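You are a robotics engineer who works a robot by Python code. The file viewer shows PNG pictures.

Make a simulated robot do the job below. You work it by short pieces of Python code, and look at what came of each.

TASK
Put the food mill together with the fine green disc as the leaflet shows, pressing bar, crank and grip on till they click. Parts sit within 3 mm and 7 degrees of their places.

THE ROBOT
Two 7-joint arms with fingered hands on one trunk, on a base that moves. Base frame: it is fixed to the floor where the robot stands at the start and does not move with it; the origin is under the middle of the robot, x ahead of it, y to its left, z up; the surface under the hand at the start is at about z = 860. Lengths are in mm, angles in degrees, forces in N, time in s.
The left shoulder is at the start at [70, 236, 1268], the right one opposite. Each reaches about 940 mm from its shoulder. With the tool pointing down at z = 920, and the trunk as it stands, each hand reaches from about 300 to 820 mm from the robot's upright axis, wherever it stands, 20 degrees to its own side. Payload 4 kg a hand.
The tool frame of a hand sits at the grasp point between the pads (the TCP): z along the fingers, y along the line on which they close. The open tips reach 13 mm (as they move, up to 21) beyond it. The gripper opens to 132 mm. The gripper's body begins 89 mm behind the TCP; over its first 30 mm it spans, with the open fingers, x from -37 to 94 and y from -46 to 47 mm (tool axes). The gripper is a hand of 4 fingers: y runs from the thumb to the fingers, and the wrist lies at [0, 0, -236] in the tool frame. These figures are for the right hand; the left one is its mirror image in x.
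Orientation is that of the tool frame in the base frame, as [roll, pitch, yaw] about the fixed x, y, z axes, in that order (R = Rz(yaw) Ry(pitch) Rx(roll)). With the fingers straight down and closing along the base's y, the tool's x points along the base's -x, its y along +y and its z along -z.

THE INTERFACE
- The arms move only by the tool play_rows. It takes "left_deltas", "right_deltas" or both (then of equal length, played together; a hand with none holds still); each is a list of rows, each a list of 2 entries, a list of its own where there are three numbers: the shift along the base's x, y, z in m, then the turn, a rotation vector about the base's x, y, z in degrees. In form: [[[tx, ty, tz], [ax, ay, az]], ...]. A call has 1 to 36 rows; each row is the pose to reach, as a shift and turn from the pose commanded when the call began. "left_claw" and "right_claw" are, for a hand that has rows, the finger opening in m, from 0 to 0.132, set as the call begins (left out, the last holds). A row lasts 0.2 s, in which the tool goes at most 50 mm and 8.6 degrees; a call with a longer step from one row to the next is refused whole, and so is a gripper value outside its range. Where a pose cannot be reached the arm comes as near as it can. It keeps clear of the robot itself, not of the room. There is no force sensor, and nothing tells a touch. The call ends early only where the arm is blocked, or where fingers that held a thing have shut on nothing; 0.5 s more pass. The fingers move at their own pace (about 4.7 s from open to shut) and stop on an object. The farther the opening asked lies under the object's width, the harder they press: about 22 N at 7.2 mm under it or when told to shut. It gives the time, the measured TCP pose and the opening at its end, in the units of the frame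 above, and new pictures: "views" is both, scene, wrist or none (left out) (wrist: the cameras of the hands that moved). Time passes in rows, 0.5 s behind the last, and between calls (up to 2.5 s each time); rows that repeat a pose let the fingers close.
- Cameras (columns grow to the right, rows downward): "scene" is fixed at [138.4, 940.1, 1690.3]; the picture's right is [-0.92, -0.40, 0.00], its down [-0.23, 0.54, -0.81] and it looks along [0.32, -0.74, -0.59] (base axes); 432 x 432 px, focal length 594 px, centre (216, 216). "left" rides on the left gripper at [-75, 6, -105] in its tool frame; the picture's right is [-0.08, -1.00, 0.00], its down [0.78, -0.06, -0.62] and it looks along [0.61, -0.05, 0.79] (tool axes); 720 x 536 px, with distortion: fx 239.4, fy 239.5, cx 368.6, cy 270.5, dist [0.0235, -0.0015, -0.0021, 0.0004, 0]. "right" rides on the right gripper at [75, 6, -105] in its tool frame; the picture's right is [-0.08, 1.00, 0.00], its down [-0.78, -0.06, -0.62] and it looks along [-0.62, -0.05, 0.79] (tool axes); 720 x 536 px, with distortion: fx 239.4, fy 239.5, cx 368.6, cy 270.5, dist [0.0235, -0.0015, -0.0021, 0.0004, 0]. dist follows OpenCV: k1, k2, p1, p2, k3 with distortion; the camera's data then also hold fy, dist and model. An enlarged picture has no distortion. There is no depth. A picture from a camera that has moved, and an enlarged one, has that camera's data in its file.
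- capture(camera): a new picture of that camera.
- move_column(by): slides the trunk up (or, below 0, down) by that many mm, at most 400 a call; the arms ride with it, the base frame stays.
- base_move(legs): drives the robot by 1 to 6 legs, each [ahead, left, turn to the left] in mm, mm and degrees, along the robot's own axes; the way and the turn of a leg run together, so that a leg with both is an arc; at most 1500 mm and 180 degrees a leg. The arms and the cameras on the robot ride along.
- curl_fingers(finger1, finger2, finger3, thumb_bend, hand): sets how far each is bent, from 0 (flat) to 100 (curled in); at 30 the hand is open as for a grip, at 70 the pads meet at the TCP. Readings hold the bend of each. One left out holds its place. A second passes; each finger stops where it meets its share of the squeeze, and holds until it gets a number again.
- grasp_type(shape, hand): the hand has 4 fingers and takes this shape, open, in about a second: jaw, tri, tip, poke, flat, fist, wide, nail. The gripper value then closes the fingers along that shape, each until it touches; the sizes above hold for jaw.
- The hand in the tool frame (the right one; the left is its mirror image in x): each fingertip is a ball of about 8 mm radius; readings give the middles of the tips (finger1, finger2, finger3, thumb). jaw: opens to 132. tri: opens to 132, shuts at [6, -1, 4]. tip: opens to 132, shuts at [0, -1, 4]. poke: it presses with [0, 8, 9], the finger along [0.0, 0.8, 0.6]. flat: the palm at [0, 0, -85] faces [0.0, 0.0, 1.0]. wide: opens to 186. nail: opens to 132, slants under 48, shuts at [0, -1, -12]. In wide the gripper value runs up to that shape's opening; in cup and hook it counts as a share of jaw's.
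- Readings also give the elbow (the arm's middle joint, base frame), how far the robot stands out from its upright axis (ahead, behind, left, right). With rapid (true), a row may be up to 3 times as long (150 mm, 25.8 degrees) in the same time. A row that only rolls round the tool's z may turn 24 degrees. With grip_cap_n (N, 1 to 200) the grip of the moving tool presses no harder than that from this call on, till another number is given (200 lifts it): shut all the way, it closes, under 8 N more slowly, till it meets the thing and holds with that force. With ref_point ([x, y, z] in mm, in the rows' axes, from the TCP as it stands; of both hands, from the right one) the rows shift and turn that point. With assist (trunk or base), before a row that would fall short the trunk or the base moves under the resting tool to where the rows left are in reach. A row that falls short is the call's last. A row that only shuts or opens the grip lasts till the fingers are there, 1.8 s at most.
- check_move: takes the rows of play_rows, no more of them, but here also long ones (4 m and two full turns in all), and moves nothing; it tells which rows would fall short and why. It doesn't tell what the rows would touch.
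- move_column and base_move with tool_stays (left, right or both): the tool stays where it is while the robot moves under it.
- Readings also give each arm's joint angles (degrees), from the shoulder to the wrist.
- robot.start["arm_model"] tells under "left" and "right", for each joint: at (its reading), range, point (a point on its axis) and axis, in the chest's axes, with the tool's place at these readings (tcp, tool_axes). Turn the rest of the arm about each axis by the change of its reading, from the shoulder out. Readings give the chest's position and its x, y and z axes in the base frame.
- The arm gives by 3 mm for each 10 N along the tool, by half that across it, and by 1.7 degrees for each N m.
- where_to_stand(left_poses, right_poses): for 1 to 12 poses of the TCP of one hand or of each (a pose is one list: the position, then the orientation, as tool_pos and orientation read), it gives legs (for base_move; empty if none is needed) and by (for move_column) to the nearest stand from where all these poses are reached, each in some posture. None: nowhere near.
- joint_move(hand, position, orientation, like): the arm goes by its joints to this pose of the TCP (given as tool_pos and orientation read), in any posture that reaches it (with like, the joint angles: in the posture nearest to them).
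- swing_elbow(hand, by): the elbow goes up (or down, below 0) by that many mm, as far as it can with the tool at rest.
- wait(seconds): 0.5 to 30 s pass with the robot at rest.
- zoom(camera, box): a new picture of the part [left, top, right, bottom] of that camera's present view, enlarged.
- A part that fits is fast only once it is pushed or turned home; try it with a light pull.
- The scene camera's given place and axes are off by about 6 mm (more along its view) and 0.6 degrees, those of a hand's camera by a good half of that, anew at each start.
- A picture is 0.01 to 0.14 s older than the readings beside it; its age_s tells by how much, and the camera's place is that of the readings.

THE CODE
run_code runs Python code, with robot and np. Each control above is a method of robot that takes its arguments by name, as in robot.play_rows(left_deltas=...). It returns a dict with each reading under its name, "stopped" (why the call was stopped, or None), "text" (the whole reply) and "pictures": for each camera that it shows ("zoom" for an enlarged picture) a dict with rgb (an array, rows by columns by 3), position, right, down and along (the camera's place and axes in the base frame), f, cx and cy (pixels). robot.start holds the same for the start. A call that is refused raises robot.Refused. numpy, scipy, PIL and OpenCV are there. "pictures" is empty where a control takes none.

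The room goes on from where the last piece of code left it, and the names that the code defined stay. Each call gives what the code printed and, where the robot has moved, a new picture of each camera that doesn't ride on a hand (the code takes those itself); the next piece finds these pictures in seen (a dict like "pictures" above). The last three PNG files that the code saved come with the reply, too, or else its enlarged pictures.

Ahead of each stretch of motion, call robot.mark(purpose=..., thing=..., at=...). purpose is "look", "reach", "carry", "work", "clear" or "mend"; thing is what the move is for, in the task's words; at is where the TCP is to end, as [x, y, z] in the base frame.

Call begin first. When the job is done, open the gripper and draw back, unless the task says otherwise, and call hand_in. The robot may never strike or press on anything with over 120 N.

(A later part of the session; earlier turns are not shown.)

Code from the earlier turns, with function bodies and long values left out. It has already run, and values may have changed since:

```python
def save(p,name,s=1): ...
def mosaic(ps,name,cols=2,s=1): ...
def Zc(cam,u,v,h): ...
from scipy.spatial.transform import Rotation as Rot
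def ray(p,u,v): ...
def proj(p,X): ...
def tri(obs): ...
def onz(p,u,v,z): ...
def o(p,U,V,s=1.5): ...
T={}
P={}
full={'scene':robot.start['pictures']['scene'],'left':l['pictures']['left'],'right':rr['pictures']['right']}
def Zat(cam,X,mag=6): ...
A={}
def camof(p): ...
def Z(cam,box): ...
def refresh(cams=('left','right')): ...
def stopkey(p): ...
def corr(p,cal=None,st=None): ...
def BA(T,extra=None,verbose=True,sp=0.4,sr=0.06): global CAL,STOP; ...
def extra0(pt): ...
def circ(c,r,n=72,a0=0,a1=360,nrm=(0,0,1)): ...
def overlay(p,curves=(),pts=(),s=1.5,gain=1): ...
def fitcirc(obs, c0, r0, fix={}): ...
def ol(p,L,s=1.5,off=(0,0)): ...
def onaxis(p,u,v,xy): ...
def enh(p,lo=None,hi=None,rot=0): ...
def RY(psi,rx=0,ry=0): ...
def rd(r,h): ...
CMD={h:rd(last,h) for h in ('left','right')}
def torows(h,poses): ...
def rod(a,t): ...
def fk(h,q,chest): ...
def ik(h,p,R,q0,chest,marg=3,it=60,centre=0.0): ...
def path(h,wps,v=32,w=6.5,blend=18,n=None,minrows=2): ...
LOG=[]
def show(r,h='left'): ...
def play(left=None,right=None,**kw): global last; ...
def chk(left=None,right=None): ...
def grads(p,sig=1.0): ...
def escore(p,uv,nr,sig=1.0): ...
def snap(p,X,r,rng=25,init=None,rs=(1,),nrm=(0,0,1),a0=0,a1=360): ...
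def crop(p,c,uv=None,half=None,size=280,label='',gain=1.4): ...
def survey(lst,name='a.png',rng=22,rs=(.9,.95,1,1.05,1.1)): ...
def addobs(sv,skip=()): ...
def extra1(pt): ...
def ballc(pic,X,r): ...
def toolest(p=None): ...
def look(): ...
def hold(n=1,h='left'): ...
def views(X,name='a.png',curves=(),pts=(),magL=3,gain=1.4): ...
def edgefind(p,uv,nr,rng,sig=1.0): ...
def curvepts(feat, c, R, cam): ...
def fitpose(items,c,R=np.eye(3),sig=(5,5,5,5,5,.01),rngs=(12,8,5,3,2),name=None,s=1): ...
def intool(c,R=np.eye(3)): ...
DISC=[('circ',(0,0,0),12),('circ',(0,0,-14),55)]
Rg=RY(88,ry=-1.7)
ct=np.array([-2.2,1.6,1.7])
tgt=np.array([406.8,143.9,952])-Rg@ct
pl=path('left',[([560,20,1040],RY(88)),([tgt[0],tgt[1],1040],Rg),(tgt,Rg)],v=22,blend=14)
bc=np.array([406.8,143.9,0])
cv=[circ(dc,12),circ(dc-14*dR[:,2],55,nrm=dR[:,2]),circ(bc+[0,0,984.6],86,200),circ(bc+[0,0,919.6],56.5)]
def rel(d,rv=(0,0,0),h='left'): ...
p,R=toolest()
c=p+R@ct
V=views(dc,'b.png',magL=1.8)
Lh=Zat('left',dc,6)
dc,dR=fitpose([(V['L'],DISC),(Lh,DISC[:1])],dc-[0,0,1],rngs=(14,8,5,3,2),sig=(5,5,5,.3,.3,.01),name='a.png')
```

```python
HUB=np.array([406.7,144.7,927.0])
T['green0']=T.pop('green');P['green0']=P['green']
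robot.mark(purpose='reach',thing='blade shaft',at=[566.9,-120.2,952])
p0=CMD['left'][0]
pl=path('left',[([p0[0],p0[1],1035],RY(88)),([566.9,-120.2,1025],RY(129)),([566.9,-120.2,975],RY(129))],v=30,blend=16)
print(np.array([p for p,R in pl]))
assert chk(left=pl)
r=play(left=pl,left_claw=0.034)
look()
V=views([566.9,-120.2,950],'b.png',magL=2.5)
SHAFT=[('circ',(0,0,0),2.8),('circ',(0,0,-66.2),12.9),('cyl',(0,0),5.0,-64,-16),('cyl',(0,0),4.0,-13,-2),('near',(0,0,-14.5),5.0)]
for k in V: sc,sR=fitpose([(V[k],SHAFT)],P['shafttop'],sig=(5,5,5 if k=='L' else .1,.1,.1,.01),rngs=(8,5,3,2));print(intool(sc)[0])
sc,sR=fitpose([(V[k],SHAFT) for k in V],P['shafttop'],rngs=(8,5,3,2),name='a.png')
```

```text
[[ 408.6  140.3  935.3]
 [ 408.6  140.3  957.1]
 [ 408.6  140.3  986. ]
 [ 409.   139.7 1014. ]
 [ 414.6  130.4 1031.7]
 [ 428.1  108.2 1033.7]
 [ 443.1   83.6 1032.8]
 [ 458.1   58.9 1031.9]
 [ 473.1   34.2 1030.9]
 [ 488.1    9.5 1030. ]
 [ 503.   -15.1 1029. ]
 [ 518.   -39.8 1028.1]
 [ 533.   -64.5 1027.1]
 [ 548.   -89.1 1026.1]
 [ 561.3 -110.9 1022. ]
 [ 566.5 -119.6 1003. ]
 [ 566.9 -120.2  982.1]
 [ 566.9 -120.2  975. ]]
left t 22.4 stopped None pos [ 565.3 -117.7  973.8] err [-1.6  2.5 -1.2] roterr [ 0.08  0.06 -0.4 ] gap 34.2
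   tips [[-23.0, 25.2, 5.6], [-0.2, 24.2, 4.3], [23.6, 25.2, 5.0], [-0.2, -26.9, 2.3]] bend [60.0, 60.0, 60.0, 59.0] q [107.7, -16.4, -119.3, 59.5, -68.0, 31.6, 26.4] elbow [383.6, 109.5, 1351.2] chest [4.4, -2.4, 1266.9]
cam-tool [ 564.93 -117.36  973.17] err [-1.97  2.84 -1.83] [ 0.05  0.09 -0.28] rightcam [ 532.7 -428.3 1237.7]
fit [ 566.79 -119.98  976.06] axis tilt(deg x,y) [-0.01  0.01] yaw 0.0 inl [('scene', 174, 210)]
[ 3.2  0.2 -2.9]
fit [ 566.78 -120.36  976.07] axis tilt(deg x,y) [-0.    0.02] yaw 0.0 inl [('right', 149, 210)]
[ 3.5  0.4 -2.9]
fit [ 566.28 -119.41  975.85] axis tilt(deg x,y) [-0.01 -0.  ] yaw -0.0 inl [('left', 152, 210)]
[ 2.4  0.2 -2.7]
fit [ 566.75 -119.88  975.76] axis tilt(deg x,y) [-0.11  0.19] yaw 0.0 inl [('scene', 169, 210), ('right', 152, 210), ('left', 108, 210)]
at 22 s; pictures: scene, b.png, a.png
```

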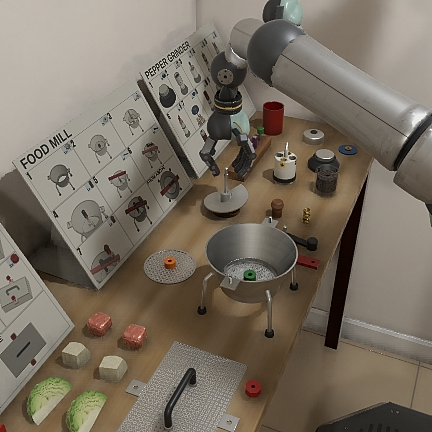

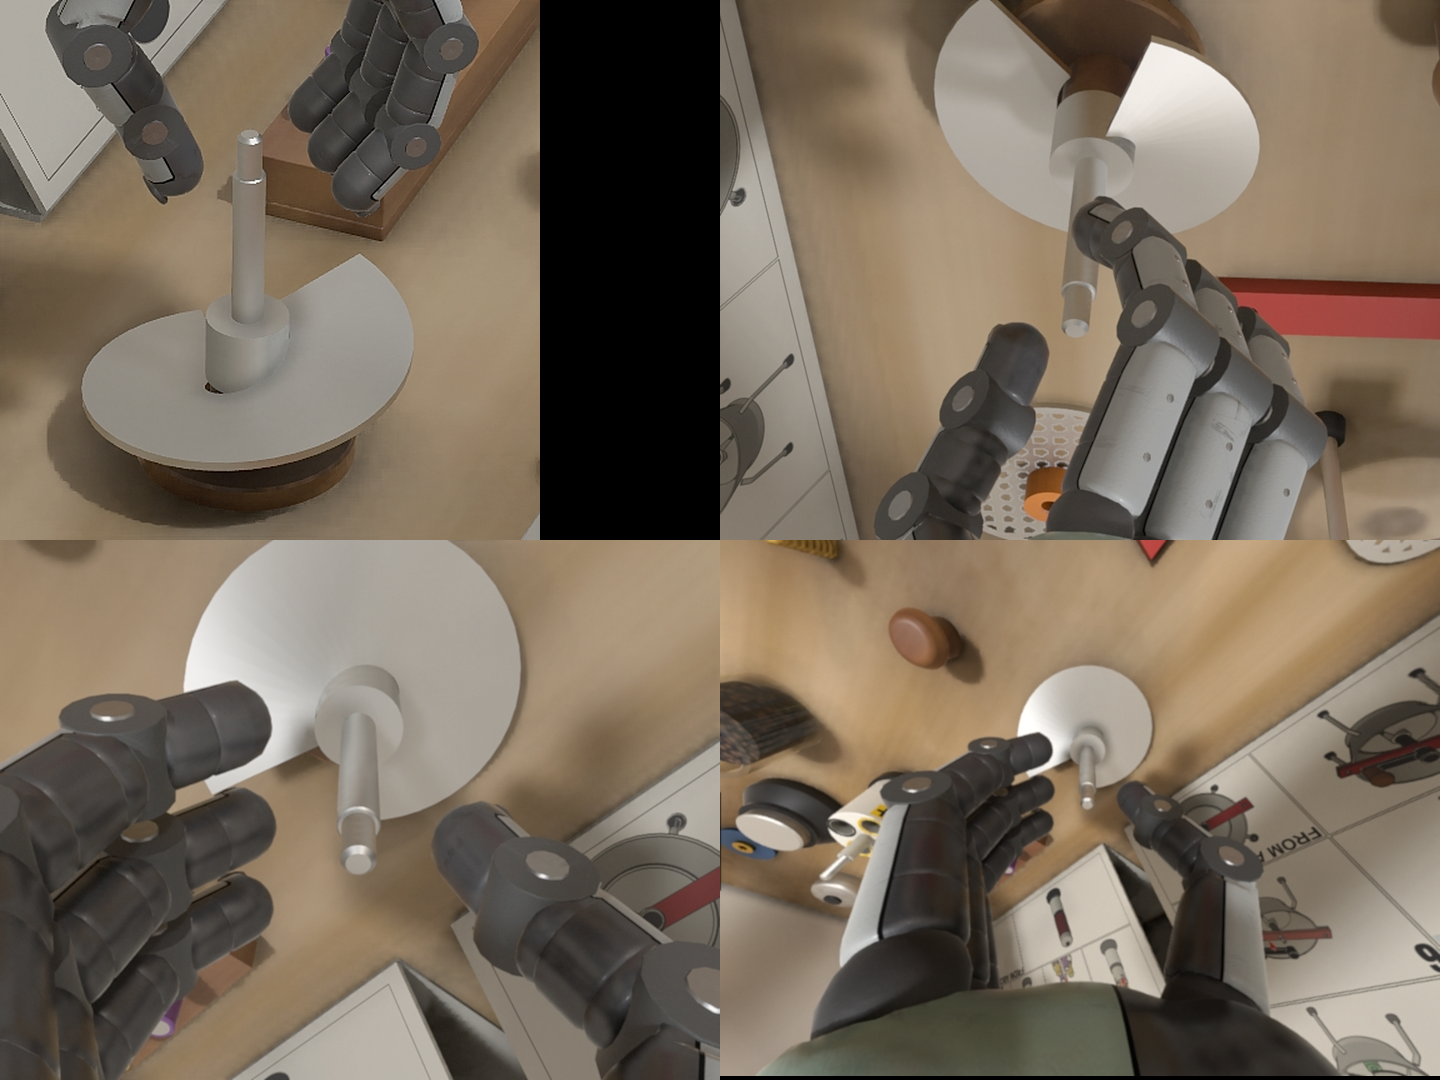

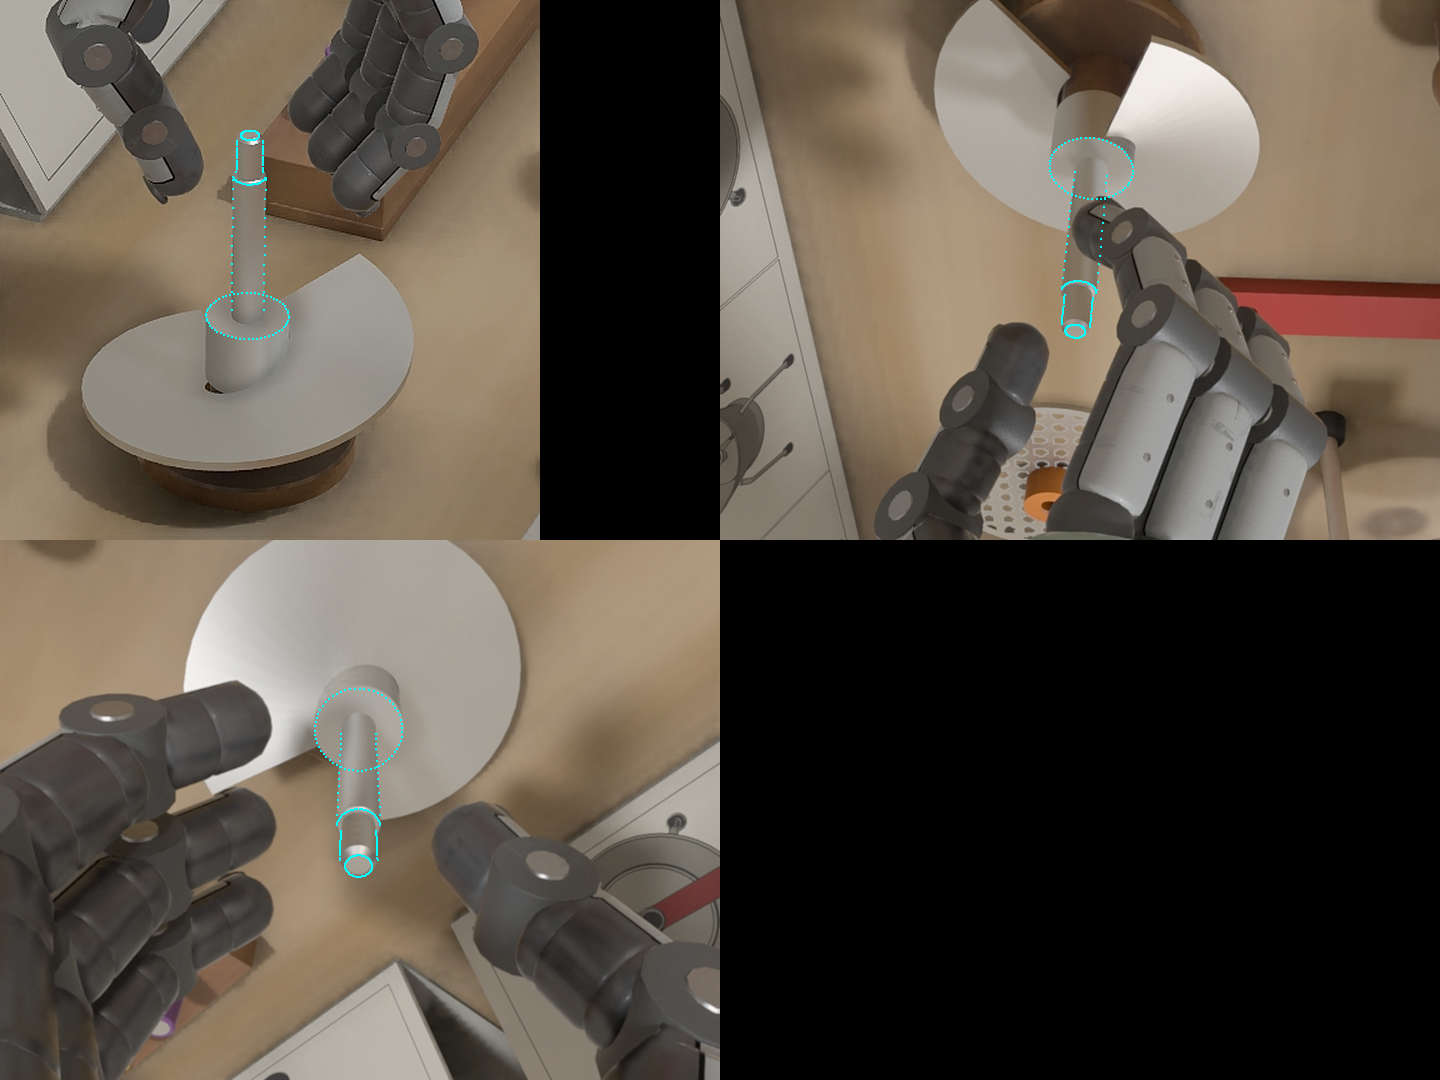

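```python
Rt=CMD['left'][1]
r=play(left=path('left',[rel(Rt@np.array([1.6,0,20]))],v=10))
look()
L=Zat('left',[566.9,-120.2,950],3)
sc,sR=fitpose([(L,SHAFT)],P['shafttop'],sig=(5,5,5,.1,.1,.01),rngs=(12,8,5,3,2),name='a.png',s=1.5);print(intool(sc)[0])
```

```text
left t 24.3 stopped None pos [ 565.8 -119.5  953.5] err [-2.11  1.94 -1.5 ] roterr [ 0.08  0.06 -0.4 ] gap 34.2
   tips [[-23.0, 25.2, 5.6], [-0.2, 24.2, 4.3], [23.6, 25.2, 5.0], [-0.2, -26.9, 2.3]] bend [60.0, 60.0, 60.0, 59.0] q [105.5, -17.1, -120.4, 58.1, -66.9, 30.4, 26.3] elbow [386.6, 105.6, 1337.1] chest [4.4, -2.5, 1266.9]
cam-tool [ 565.39 -120.31  954.37] err [-2.51  1.13 -0.63] [ 0.18  0.06 -0.37] rightcam [ 532.6 -428.2 1237.8]
fit [ 565.49 -120.72  976.47] axis tilt(deg x,y) [-0.01 -0.01] yaw -0.0 inl [('left', 128, 210)]
[  0.3   0.2 -22.1]
at 24 s; pictures: scene, a.png
```

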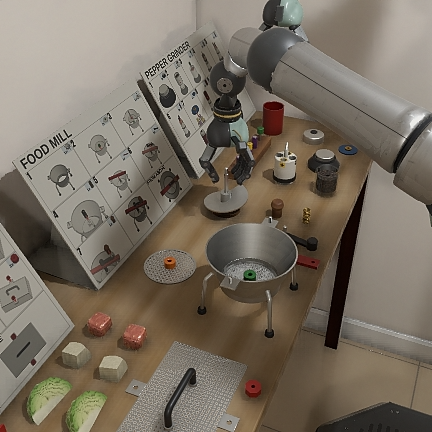

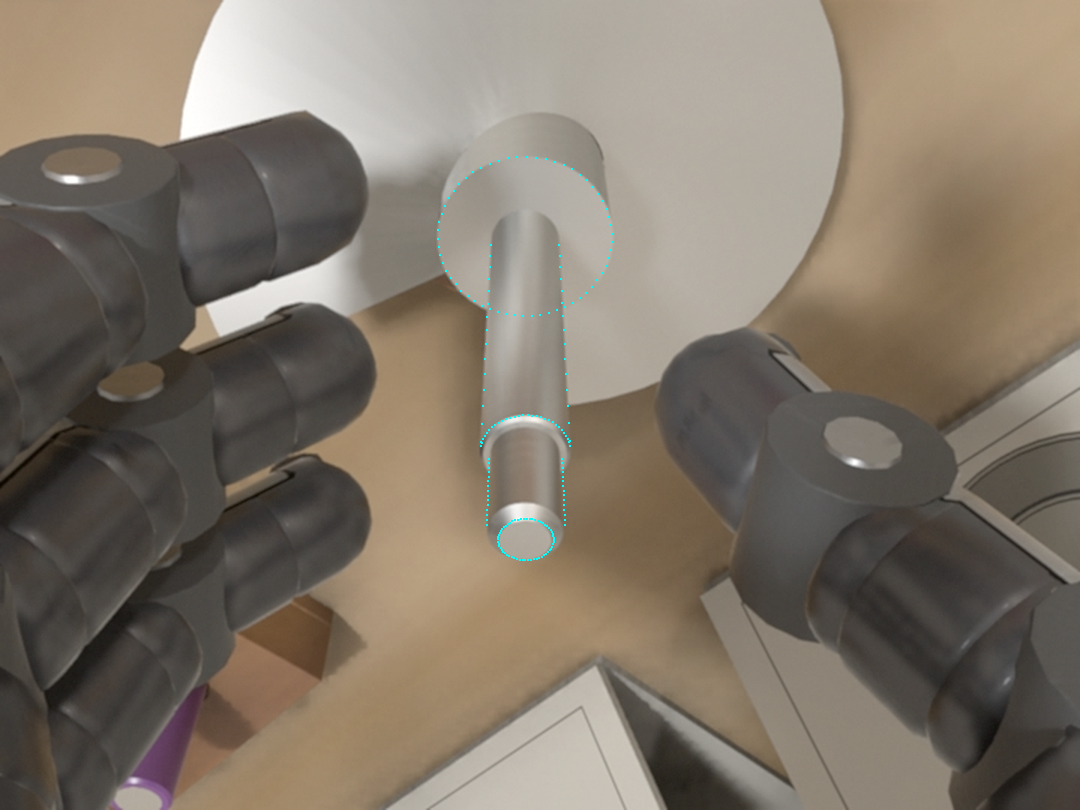

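```python
r=play(left=hold(1),left_claw=0.002)
look()
V=views([566.9,-120.2,945],'b.png',magL=3)
sc,sR=fitpose([(V['L'],SHAFT)],P['shafttop'],sig=(5,5,2,5,5,.01),rngs=(25,18,12,8,5,3,2));print(intool(sc,sR)[0])
sc,sR=fitpose([(V[k],SHAFT) for k in V],sc,sR,rngs=(8,5,3,2),name='a.png')
def tipsnow(): 
    t=robot.check_move(left_deltas=[[[0,0,0],[0,0,0]]]);return t['text']
```

```text
left t 26.6 stopped None pos [ 565.6 -119.6  953.5] err [-2.31  1.84 -1.5 ] roterr [ 0.02  0.14 -0.4 ] gap 4.1
   tips [[-22.7, -3.1, 0.2], [0.6, 11.5, 5.8], [23.1, -2.0, -0.3], [0.4, -9.2, 1.2]] bend [75.0, 67.0, 75.0, 68.0] q [105.4, -17.1, -120.3, 58.1, -66.9, 30.5, 26.3] elbow [386.8, 108.7, 1340.6] chest [4.3, -2.5, 1266.9]
cam-tool [ 565.11 -120.45  954.35] err [-2.8   1.   -0.65] [ 0.11  0.17 -0.37] rightcam [ 532.6 -428.3 1237.8]
fit [ 567.62 -119.22  975.72] axis tilt(deg x,y) [ 0.18 -1.1 ] yaw 0.0 inl [('left', 63, 210)]
[  0.5  -2.7 -21.4]
fit [ 567.65 -119.3   975.54] axis tilt(deg x,y) [ 0.18 -1.07] yaw 0.0 inl [('scene', 42, 210), ('right', 56, 210), ('left', 64, 210)]
at 27 s; pictures: scene, b.png, a.png
```

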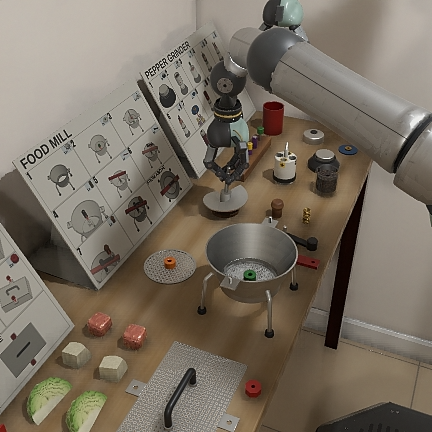

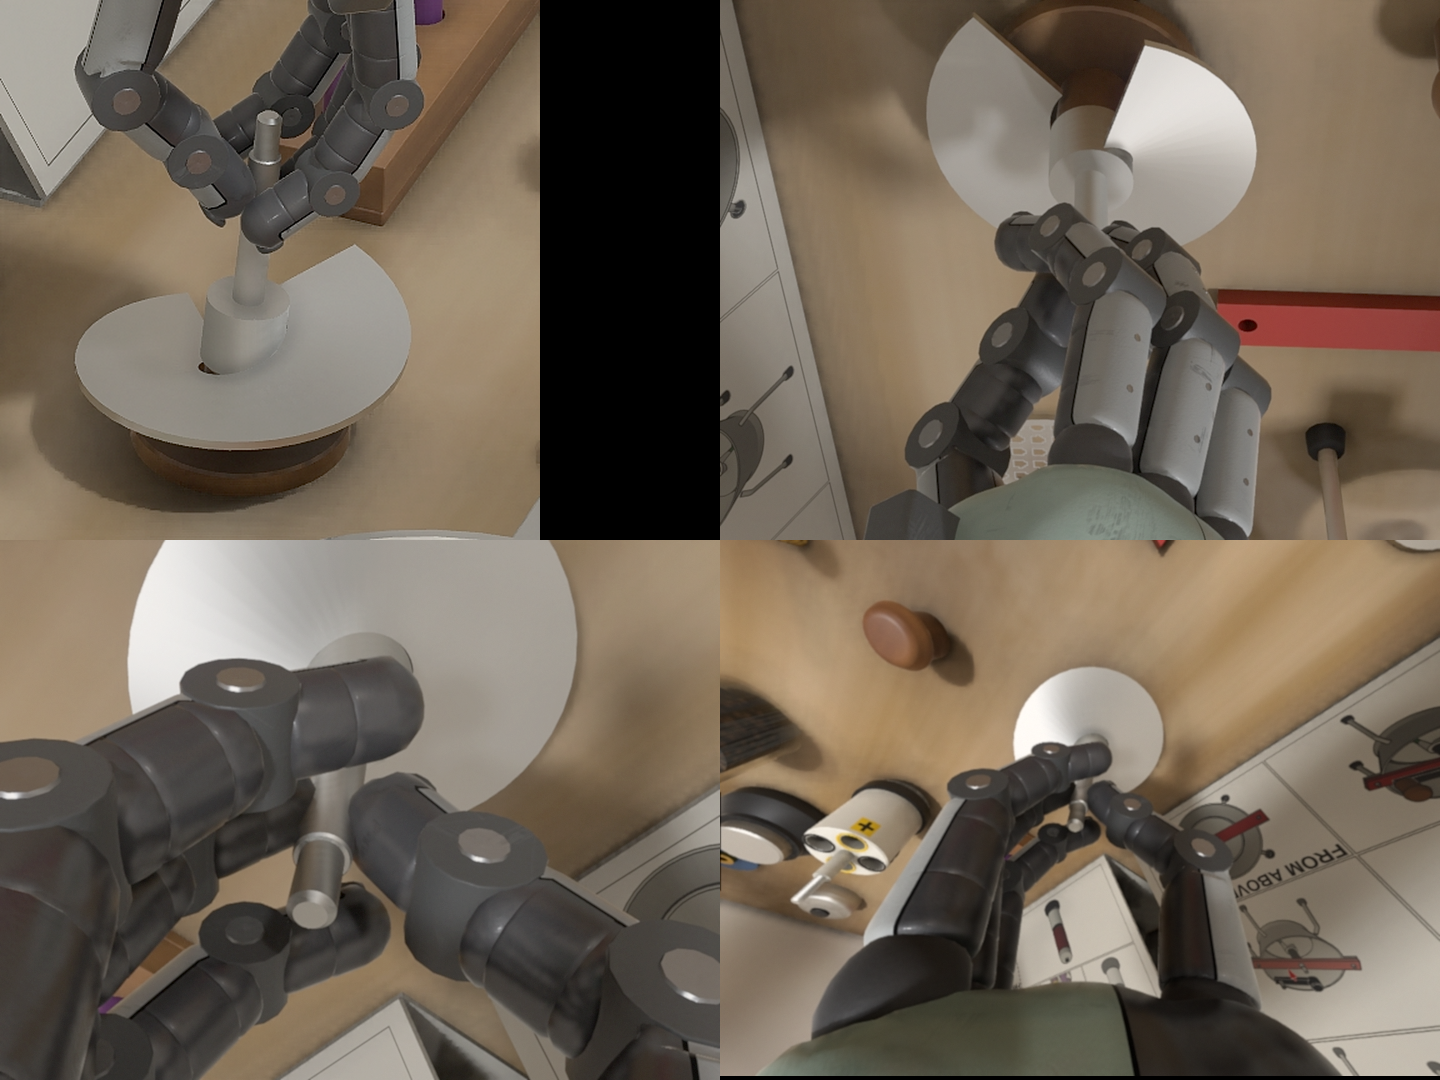

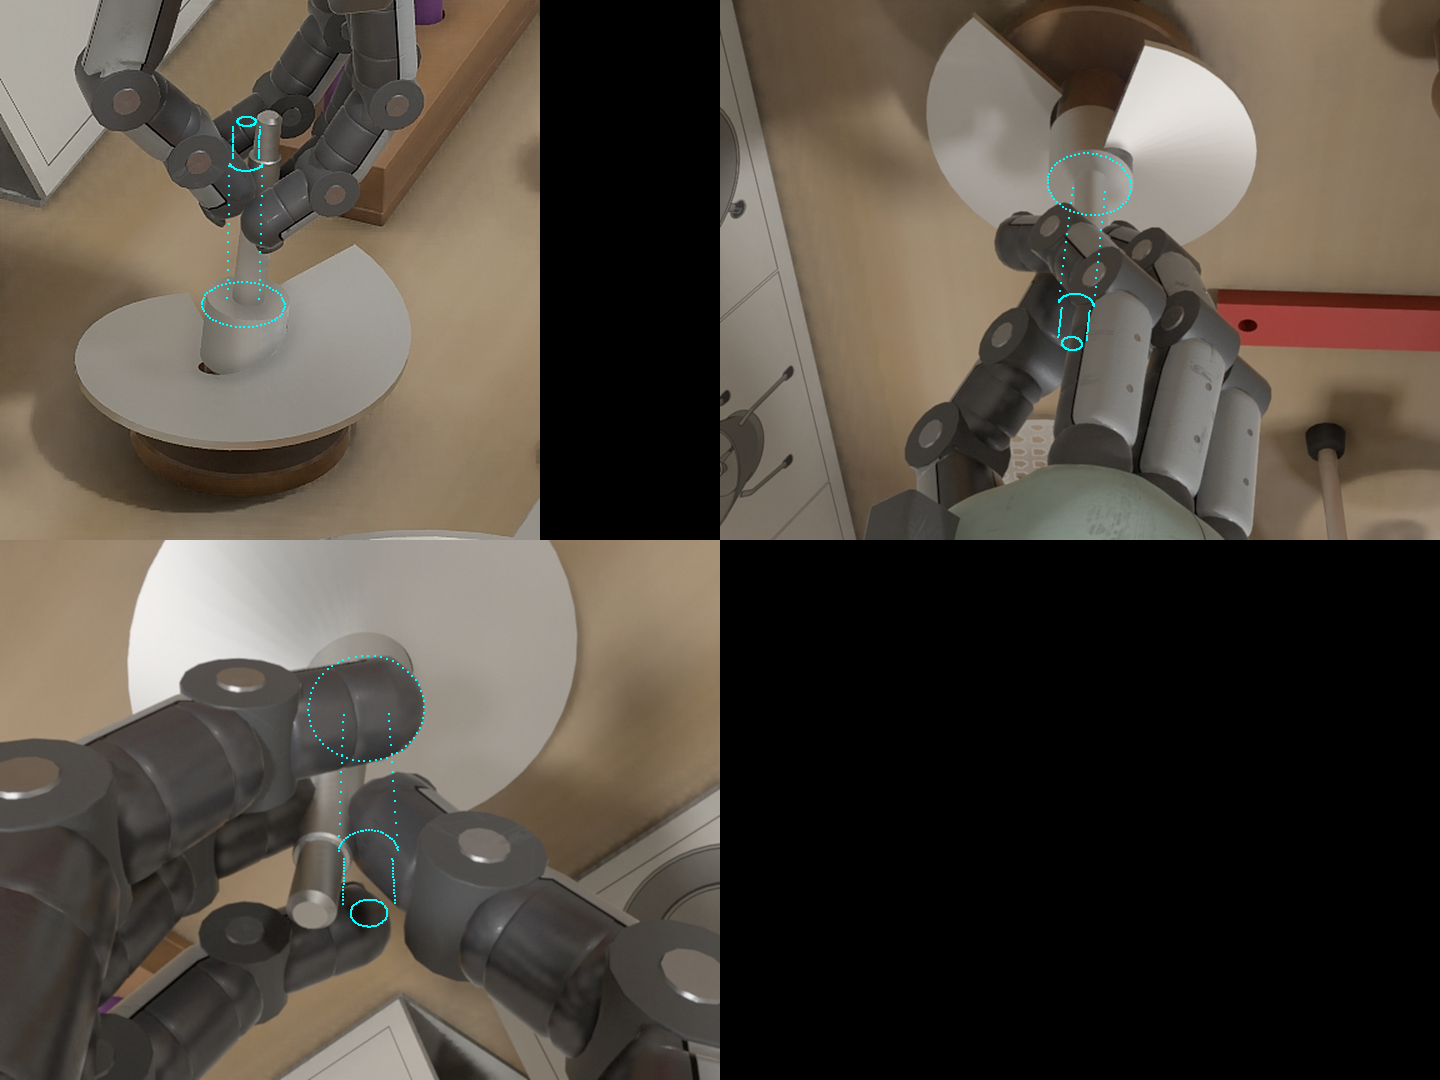

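```python
p,R=toolest()
def axisR(a):
    a=np.array(a,float)/np.linalg.norm(a);k=np.cross([0,0,1],a);n=np.linalg.norm(k)
    return np.eye(3) if n<1e-9 else Rot.from_rotvec(k/n*np.arcsin(n)).as_matrix()
sc,sR=fitpose([(V[k],SHAFT) for k in V],p+R@[.5,6,-22],axisR(R@[0,.09,-1]),rngs=(8,5,3,2));st,sRt=intool(sc,sR);print(st)
robot.mark(purpose='carry',thing='blade shaft',at=[406.7,144.7,992])
r=play(left=path('left',[rel([0,0,36])],v=7))
look();p,R=toolest()
V=views(p-[0,0,35],'b.png',magL=2.5);V['S']=Zat('scene',p-[0,0,45],4);V['R']=Zat('right',p-[0,0,45],4)
sc,sR=fitpose([(V[k],SHAFT) for k in V],p+R@st,R@sRt,rngs=(16,12,8,5,3,2),name='a.png');st,sRt=intool(sc,sR);print(st)
```

```text
fit [ 560.89 -125.22  976.32] axis tilt(deg x,y) [-5.07 -4.49] yaw -0.2 inl [('scene', 84, 210), ('right', 59, 210), ('left', 115, 210)]
[  1.    6.3 -22. ]
left t 28.7 stopped None pos [ 566.8 -121.7  988.5] err [-1.11 -0.26 -2.5 ] roterr [ 0.08  0.06 -0.4 ] gap 0.2
   tips [[-22.7, -6.1, 1.8], [-0.6, 8.5, 7.1], [22.5, -6.0, 1.0], [0.1, -2.2, 0.1]] bend [76.0, 69.0, 76.0, 75.0] q [109.0, -16.9, -118.7, 58.3, -69.4, 33.0, 25.5] elbow [383.6, 105.3, 1358.1] chest [4.3, -2.5, 1266.9]
cam-tool [ 567.39 -119.85  988.44] err [-0.51  1.59 -2.56] [ 0.08 -0.02 -0.31] rightcam [ 532.6 -428.3 1237.7]
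fit [ 566.22 -124.66 1008.05] axis tilt(deg x,y) [-4.76 -4.95] yaw -0.19 inl [('scene', 50, 210), ('right', 44, 210), ('left', 51, 210)]
[  3.    3.9 -19.6]
at 29 s; pictures: scene, b.png, a.png
```

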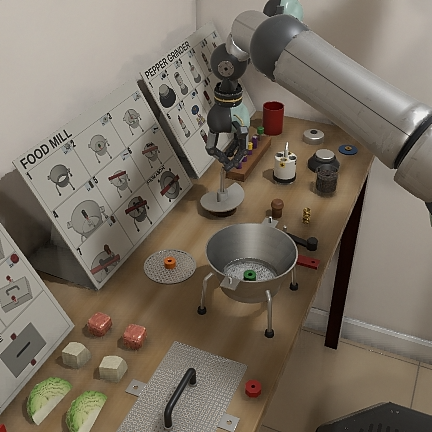

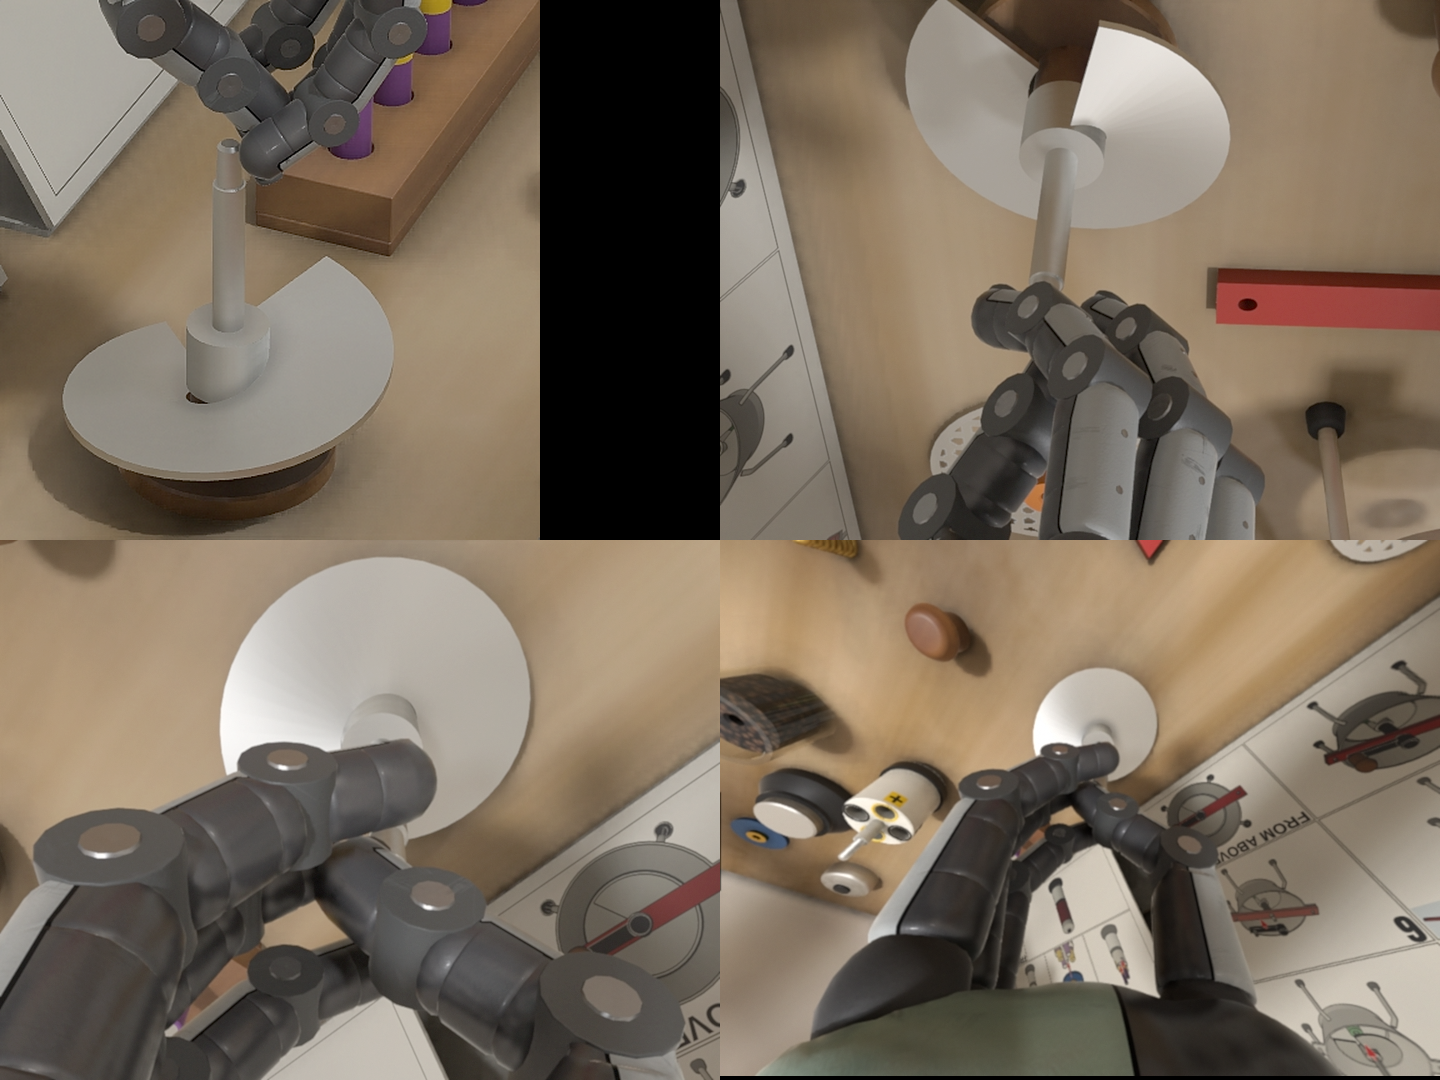

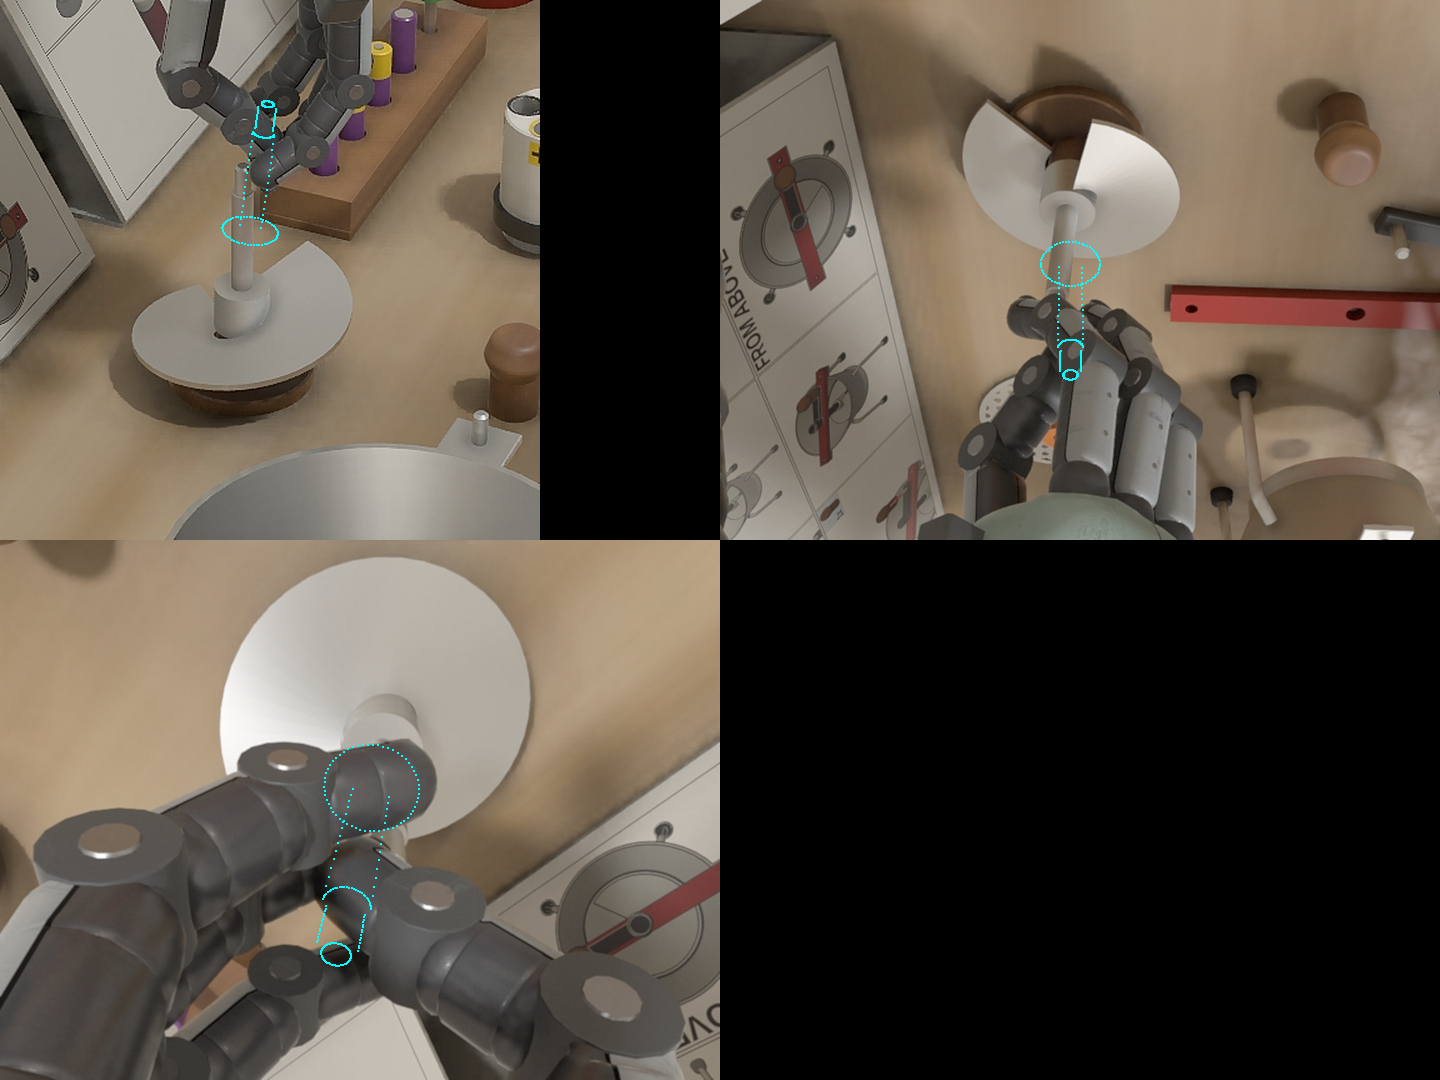

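```python
S6=Zat('scene',[578,-118,925],6);R6=Zat('right',[578,-118,905],6)
sc,sR=fitpose([(S6,SHAFT),(R6,SHAFT[1:3])],[579,-118,976],sig=(5,5,.3,1,1,.01),rngs=(16,12,8,5,3,2))
mosaic([overlay(R6,[circ(sc-[0,0,66.2],12.9)],s=1.5)],'a.png',1);mosaic([overlay(S6,[circ(sc-[0,0,66.2],12.9),circ(sc,2.8)],s=2)],'b.png',1)
print(intool(sc)[0])
```

```text
fit [ 575.89 -120.01  975.98] axis tilt(deg x,y) [-0.14  0.05] yaw 0.0 inl [('scene', 157, 210), ('right', 76, 90)]
[ 5.4 -6.5 12.5]
at 29 s; pictures: a.png, b.png
```

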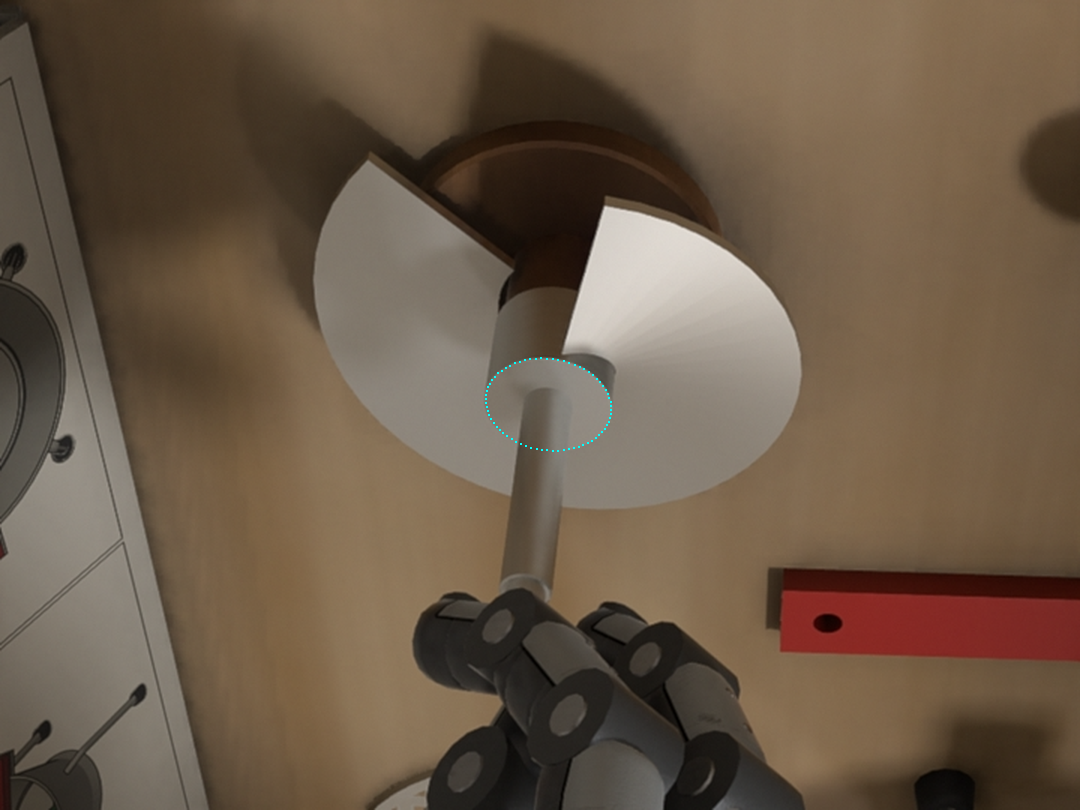

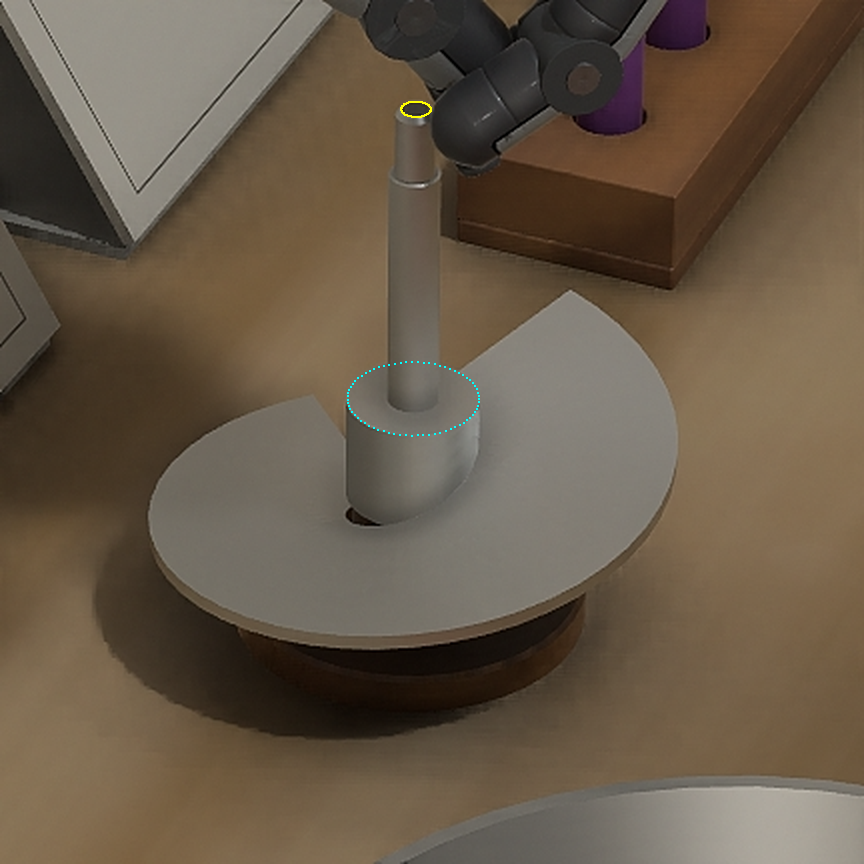

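```python
SH=np.array([575.95,-120.0,976.0])
for a,b in (((369,160),(313,395)),((605,205),(570,290))):
    X,e=tri([(corr(R6),a[0]/1.5,a[1]/1.5),(corr(S6),b[0]/2,b[1]/2)]);d=X-SH;print(X,e,np.degrees(np.arctan2(d[1],d[0])),np.hypot(d[0],d[1]))
o_,d=ray(corr(R6),548/1.5,287/1.5);t=(np.linalg.norm(SH[:2]-o_[:2])-12.9)/np.linalg.norm(d[:2]);print('collar bottom',o_+t*d)
robot.mark(purpose='mend',thing='blade shaft',at=[575.9,-120,953])
r=play(left=path('left',[([576.8,-121,1000],RY(135))],v=10))
r=robot.grasp_type(shape='tip',hand='left');last=r;show(r)
look();V=views(SH,'a.png',magL=1.5)
```

```text
[ 613.3 -156.6  878.1] [0.1, 0.1] -44.405774841909654 52.241615573438835
[ 563.2 -170.7  908.2] [0.1, 0.1] -104.14398260022692 52.3329788004138
collar bottom [ 577.3 -133.2  887.8]
left t 29.0 stopped stopped in row 1 (left hand): the held thing left the tool; the commanded pose is now the measured one pos [ 566.3 -120.   990.4] err [-10.5   1.   -9.6] roterr [ 0.07  0.07 -6.2 ] gap 0.2
   tips [[-22.4, 1.6, 3.5], [-0.6, 6.7, 6.1], [22.8, 1.0, 3.9], [0.0, -7.7, 1.3]] bend [73.0, 70.0, 73.0, 71.0] q [109.0, -16.9, -118.8, 58.2, -69.4, 33.1, 25.3] elbow [383.6, 105.3, 1358.1] chest [4.4, -2.4, 1266.9]
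time: 29.0
left_tool_pos: [566.3, -120.0, 990.4]
left_orientation: [180.0, 0.1, -51.2]
left_finger_gap: 0.2
left_shape: jaw
left_bend: [73.0, 70.0, 73.0, 71.0]
left_fingertips: [[-22.4, 1.6, 3.5], [-0.6, 6.7, 6.1], [22.8, 1.0, 3.9], [0.0, -7.7, 1.3]]
left_joint angles: [109.0, -16.9, -118.8, 58.2, -69.4, 33.1, 25.3]
left_elbow: [383.6, 105.3, 1358.1]
right_tool_pos: [530.4, -334.4, 1147.7]
right_orientation: [-178.7, 10.3, -82.9]
right_finger_gap: 131.8
right_shape: jaw
right_bend: [30.0, 30.0, 30.0, 30.0]
right_fingertips: [[23.3, 74.1, 5.1], [0.1, 74.1, 5.5], [-23.1, 73.5, 5.2], [0.0, -75.5, 3.5]]
right_joint angles: [-29.4, 139.1, 28.9, 97.6, -62.3, 46.7, -51.2]
right_elbow: [227.0, -451.7, 1490.7]
left joints allow a turn about the tool's z of: [90.0, -150.0]
trunk travel left (down, up): [-747.0, 193.0]
robot x, y, heading: [-3.6, 0.9, -0.0]
stands out: [618.0, 288.0, 305.0, 538.0]
chest position: [4.4, -2.4, 1266.9]
chest axes: [[1.0, 0.0, -0.0038], [0.0, 1.0, 0.0019], [0.0038, -0.0019, 1.0]]
stopped in row 1 (left hand): the held thing left the tool; the commanded pose is now the measured one
left t 29.9 stopped None pos [ 567.2 -120.3  989.4] err [ -9.6   0.7 -10.6] roterr [ 0.15  0.13 -6.3 ] gap 131.9
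   tips [[-23.2, 98.8, -9.0], [-0.5, 69.7, 7.8], [22.5, 99.0, -8.0], [0.2, -71.0, 4.6]] bend [4.0, 32.0, 5.0, 32.0] q [108.9, -17.0, -118.8, 58.1, -69.4, 33.1, 25.3] elbow [383.6, 105.3, 1358.1] chest [5.0, -3.2, 1268.4]
cam-tool [ 567.83 -121.16  988.52] err [ -8.97  -0.16 -11.48] [ 0.13  0.18 -6.34] rightcam [ 532.7 -428.2 1237.8]
at 30 s; pictures: scene, a.png
```

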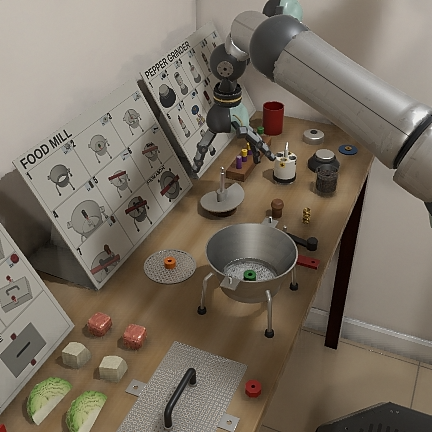

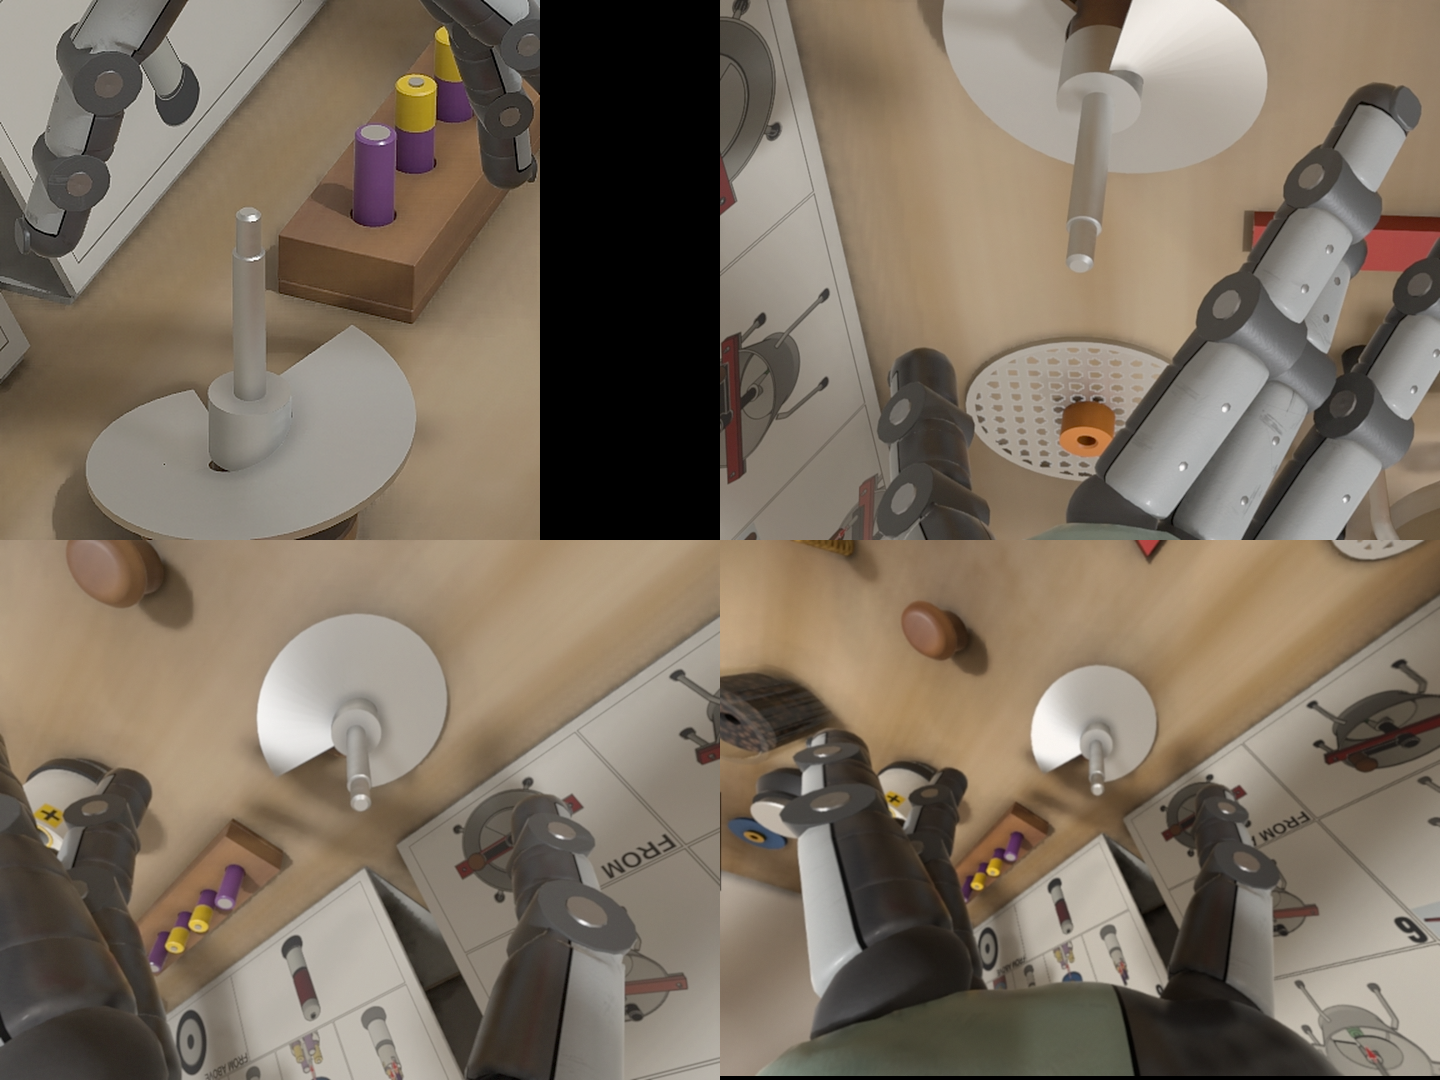

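```python
def play(left=None,right=None,**kw):
    global last
    a={}
    if left: a['left_deltas']=torows('left',left)
    if right: a['right_deltas']=torows('right',right)
    r=robot.play_rows(**a,**kw);last=r;LOG.append(r)
    for h,ps in (('left',left),('right',right)):
        if ps:
            CMD[h]=(np.array(ps[-1][0],float),ps[-1][1]);show(r,h)
            if r['stopped']: CMD[h]=rd(r,h)
    if r['stopped']: raise RuntimeError(r['stopped'])
    return r
CMD['left']=(np.array([567.0,-120.5,989.2]),RY(128.7,rx=.1,ry=.1))
print('core pin',tri([(corr(A['hand']),831/2,433/2),(corr(full['right']),615/1.5,255/1.5)]))
L=Zat('left',SH-[0,0,30],3);sc,sR=fitpose([(L,SHAFT)],SH,sig=(5,5,5,.1,.1,.01),rngs=(12,8,5,3,2));print(intool(sc)[0])
sc2,_=fitpose([(V['S'],SHAFT),(V['R'],SHAFT)],SH,rngs=(8,5,3,2))
assert np.linalg.norm(sc2-SH)<2
r=play(left=path('left',[([576.2,-120.0,975],RY(135)),([576.2,-120.0,953],RY(135))],n=16,blend=8),left_claw=0.024,grip_cap_n=6)
look()
L=Zat('left',SH-[0,0,30],3);sc,sR=fitpose([(L,SHAFT)],SH,sig=(5,5,5,.1,.1,.01),rngs=(12,8,5,3,2),name='a.png',s=1.5);print(intool(sc)[0])
```

```text
core pin (array([ 480.7, -298.8,  969.2]), [1.0, 1.0])
fit [ 576.08 -120.03  976.51] axis tilt(deg x,y) [-0.02 -0.01] yaw -0.0 inl [('left', 161, 210)]
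[ 4.3 -7.2 12. ]
fit [ 575.71 -118.96  975.89] axis tilt(deg x,y) [-0.07  0.3 ] yaw 0.0 inl [('scene', 108, 210), ('right', 165, 210)]
left t 33.7 stopped None pos [ 575.9 -120.7  954.8] err [-0.3 -0.7  1.8] roterr [ 0.28 -0.14  0.1 ] gap 24.6
   tips [[-23.6, 98.4, -7.9], [0.1, 19.6, 5.1], [22.5, 99.0, -8.0], [-0.2, -22.2, 3.1]] bend [5.0, 63.0, 4.0, 62.0] q [104.1, -18.4, -120.3, 53.7, -68.7, 30.7, 29.5] elbow [381.5, 100.9, 1328.9] chest [5.2, -2.2, 1268.3]
cam-tool [ 576.09 -119.78  953.81] err [-0.11  0.22  0.81] [ 0.24 -0.01 -0.02] rightcam [ 532.6 -428.3 1237.8]
fit [ 575.79 -119.    976.83] axis tilt(deg x,y) [-0.03 -0.03] yaw -0.0 inl [('left', 135, 210)]
[ -0.8  -0.4 -23. ]
at 34 s; pictures: scene, a.png
```

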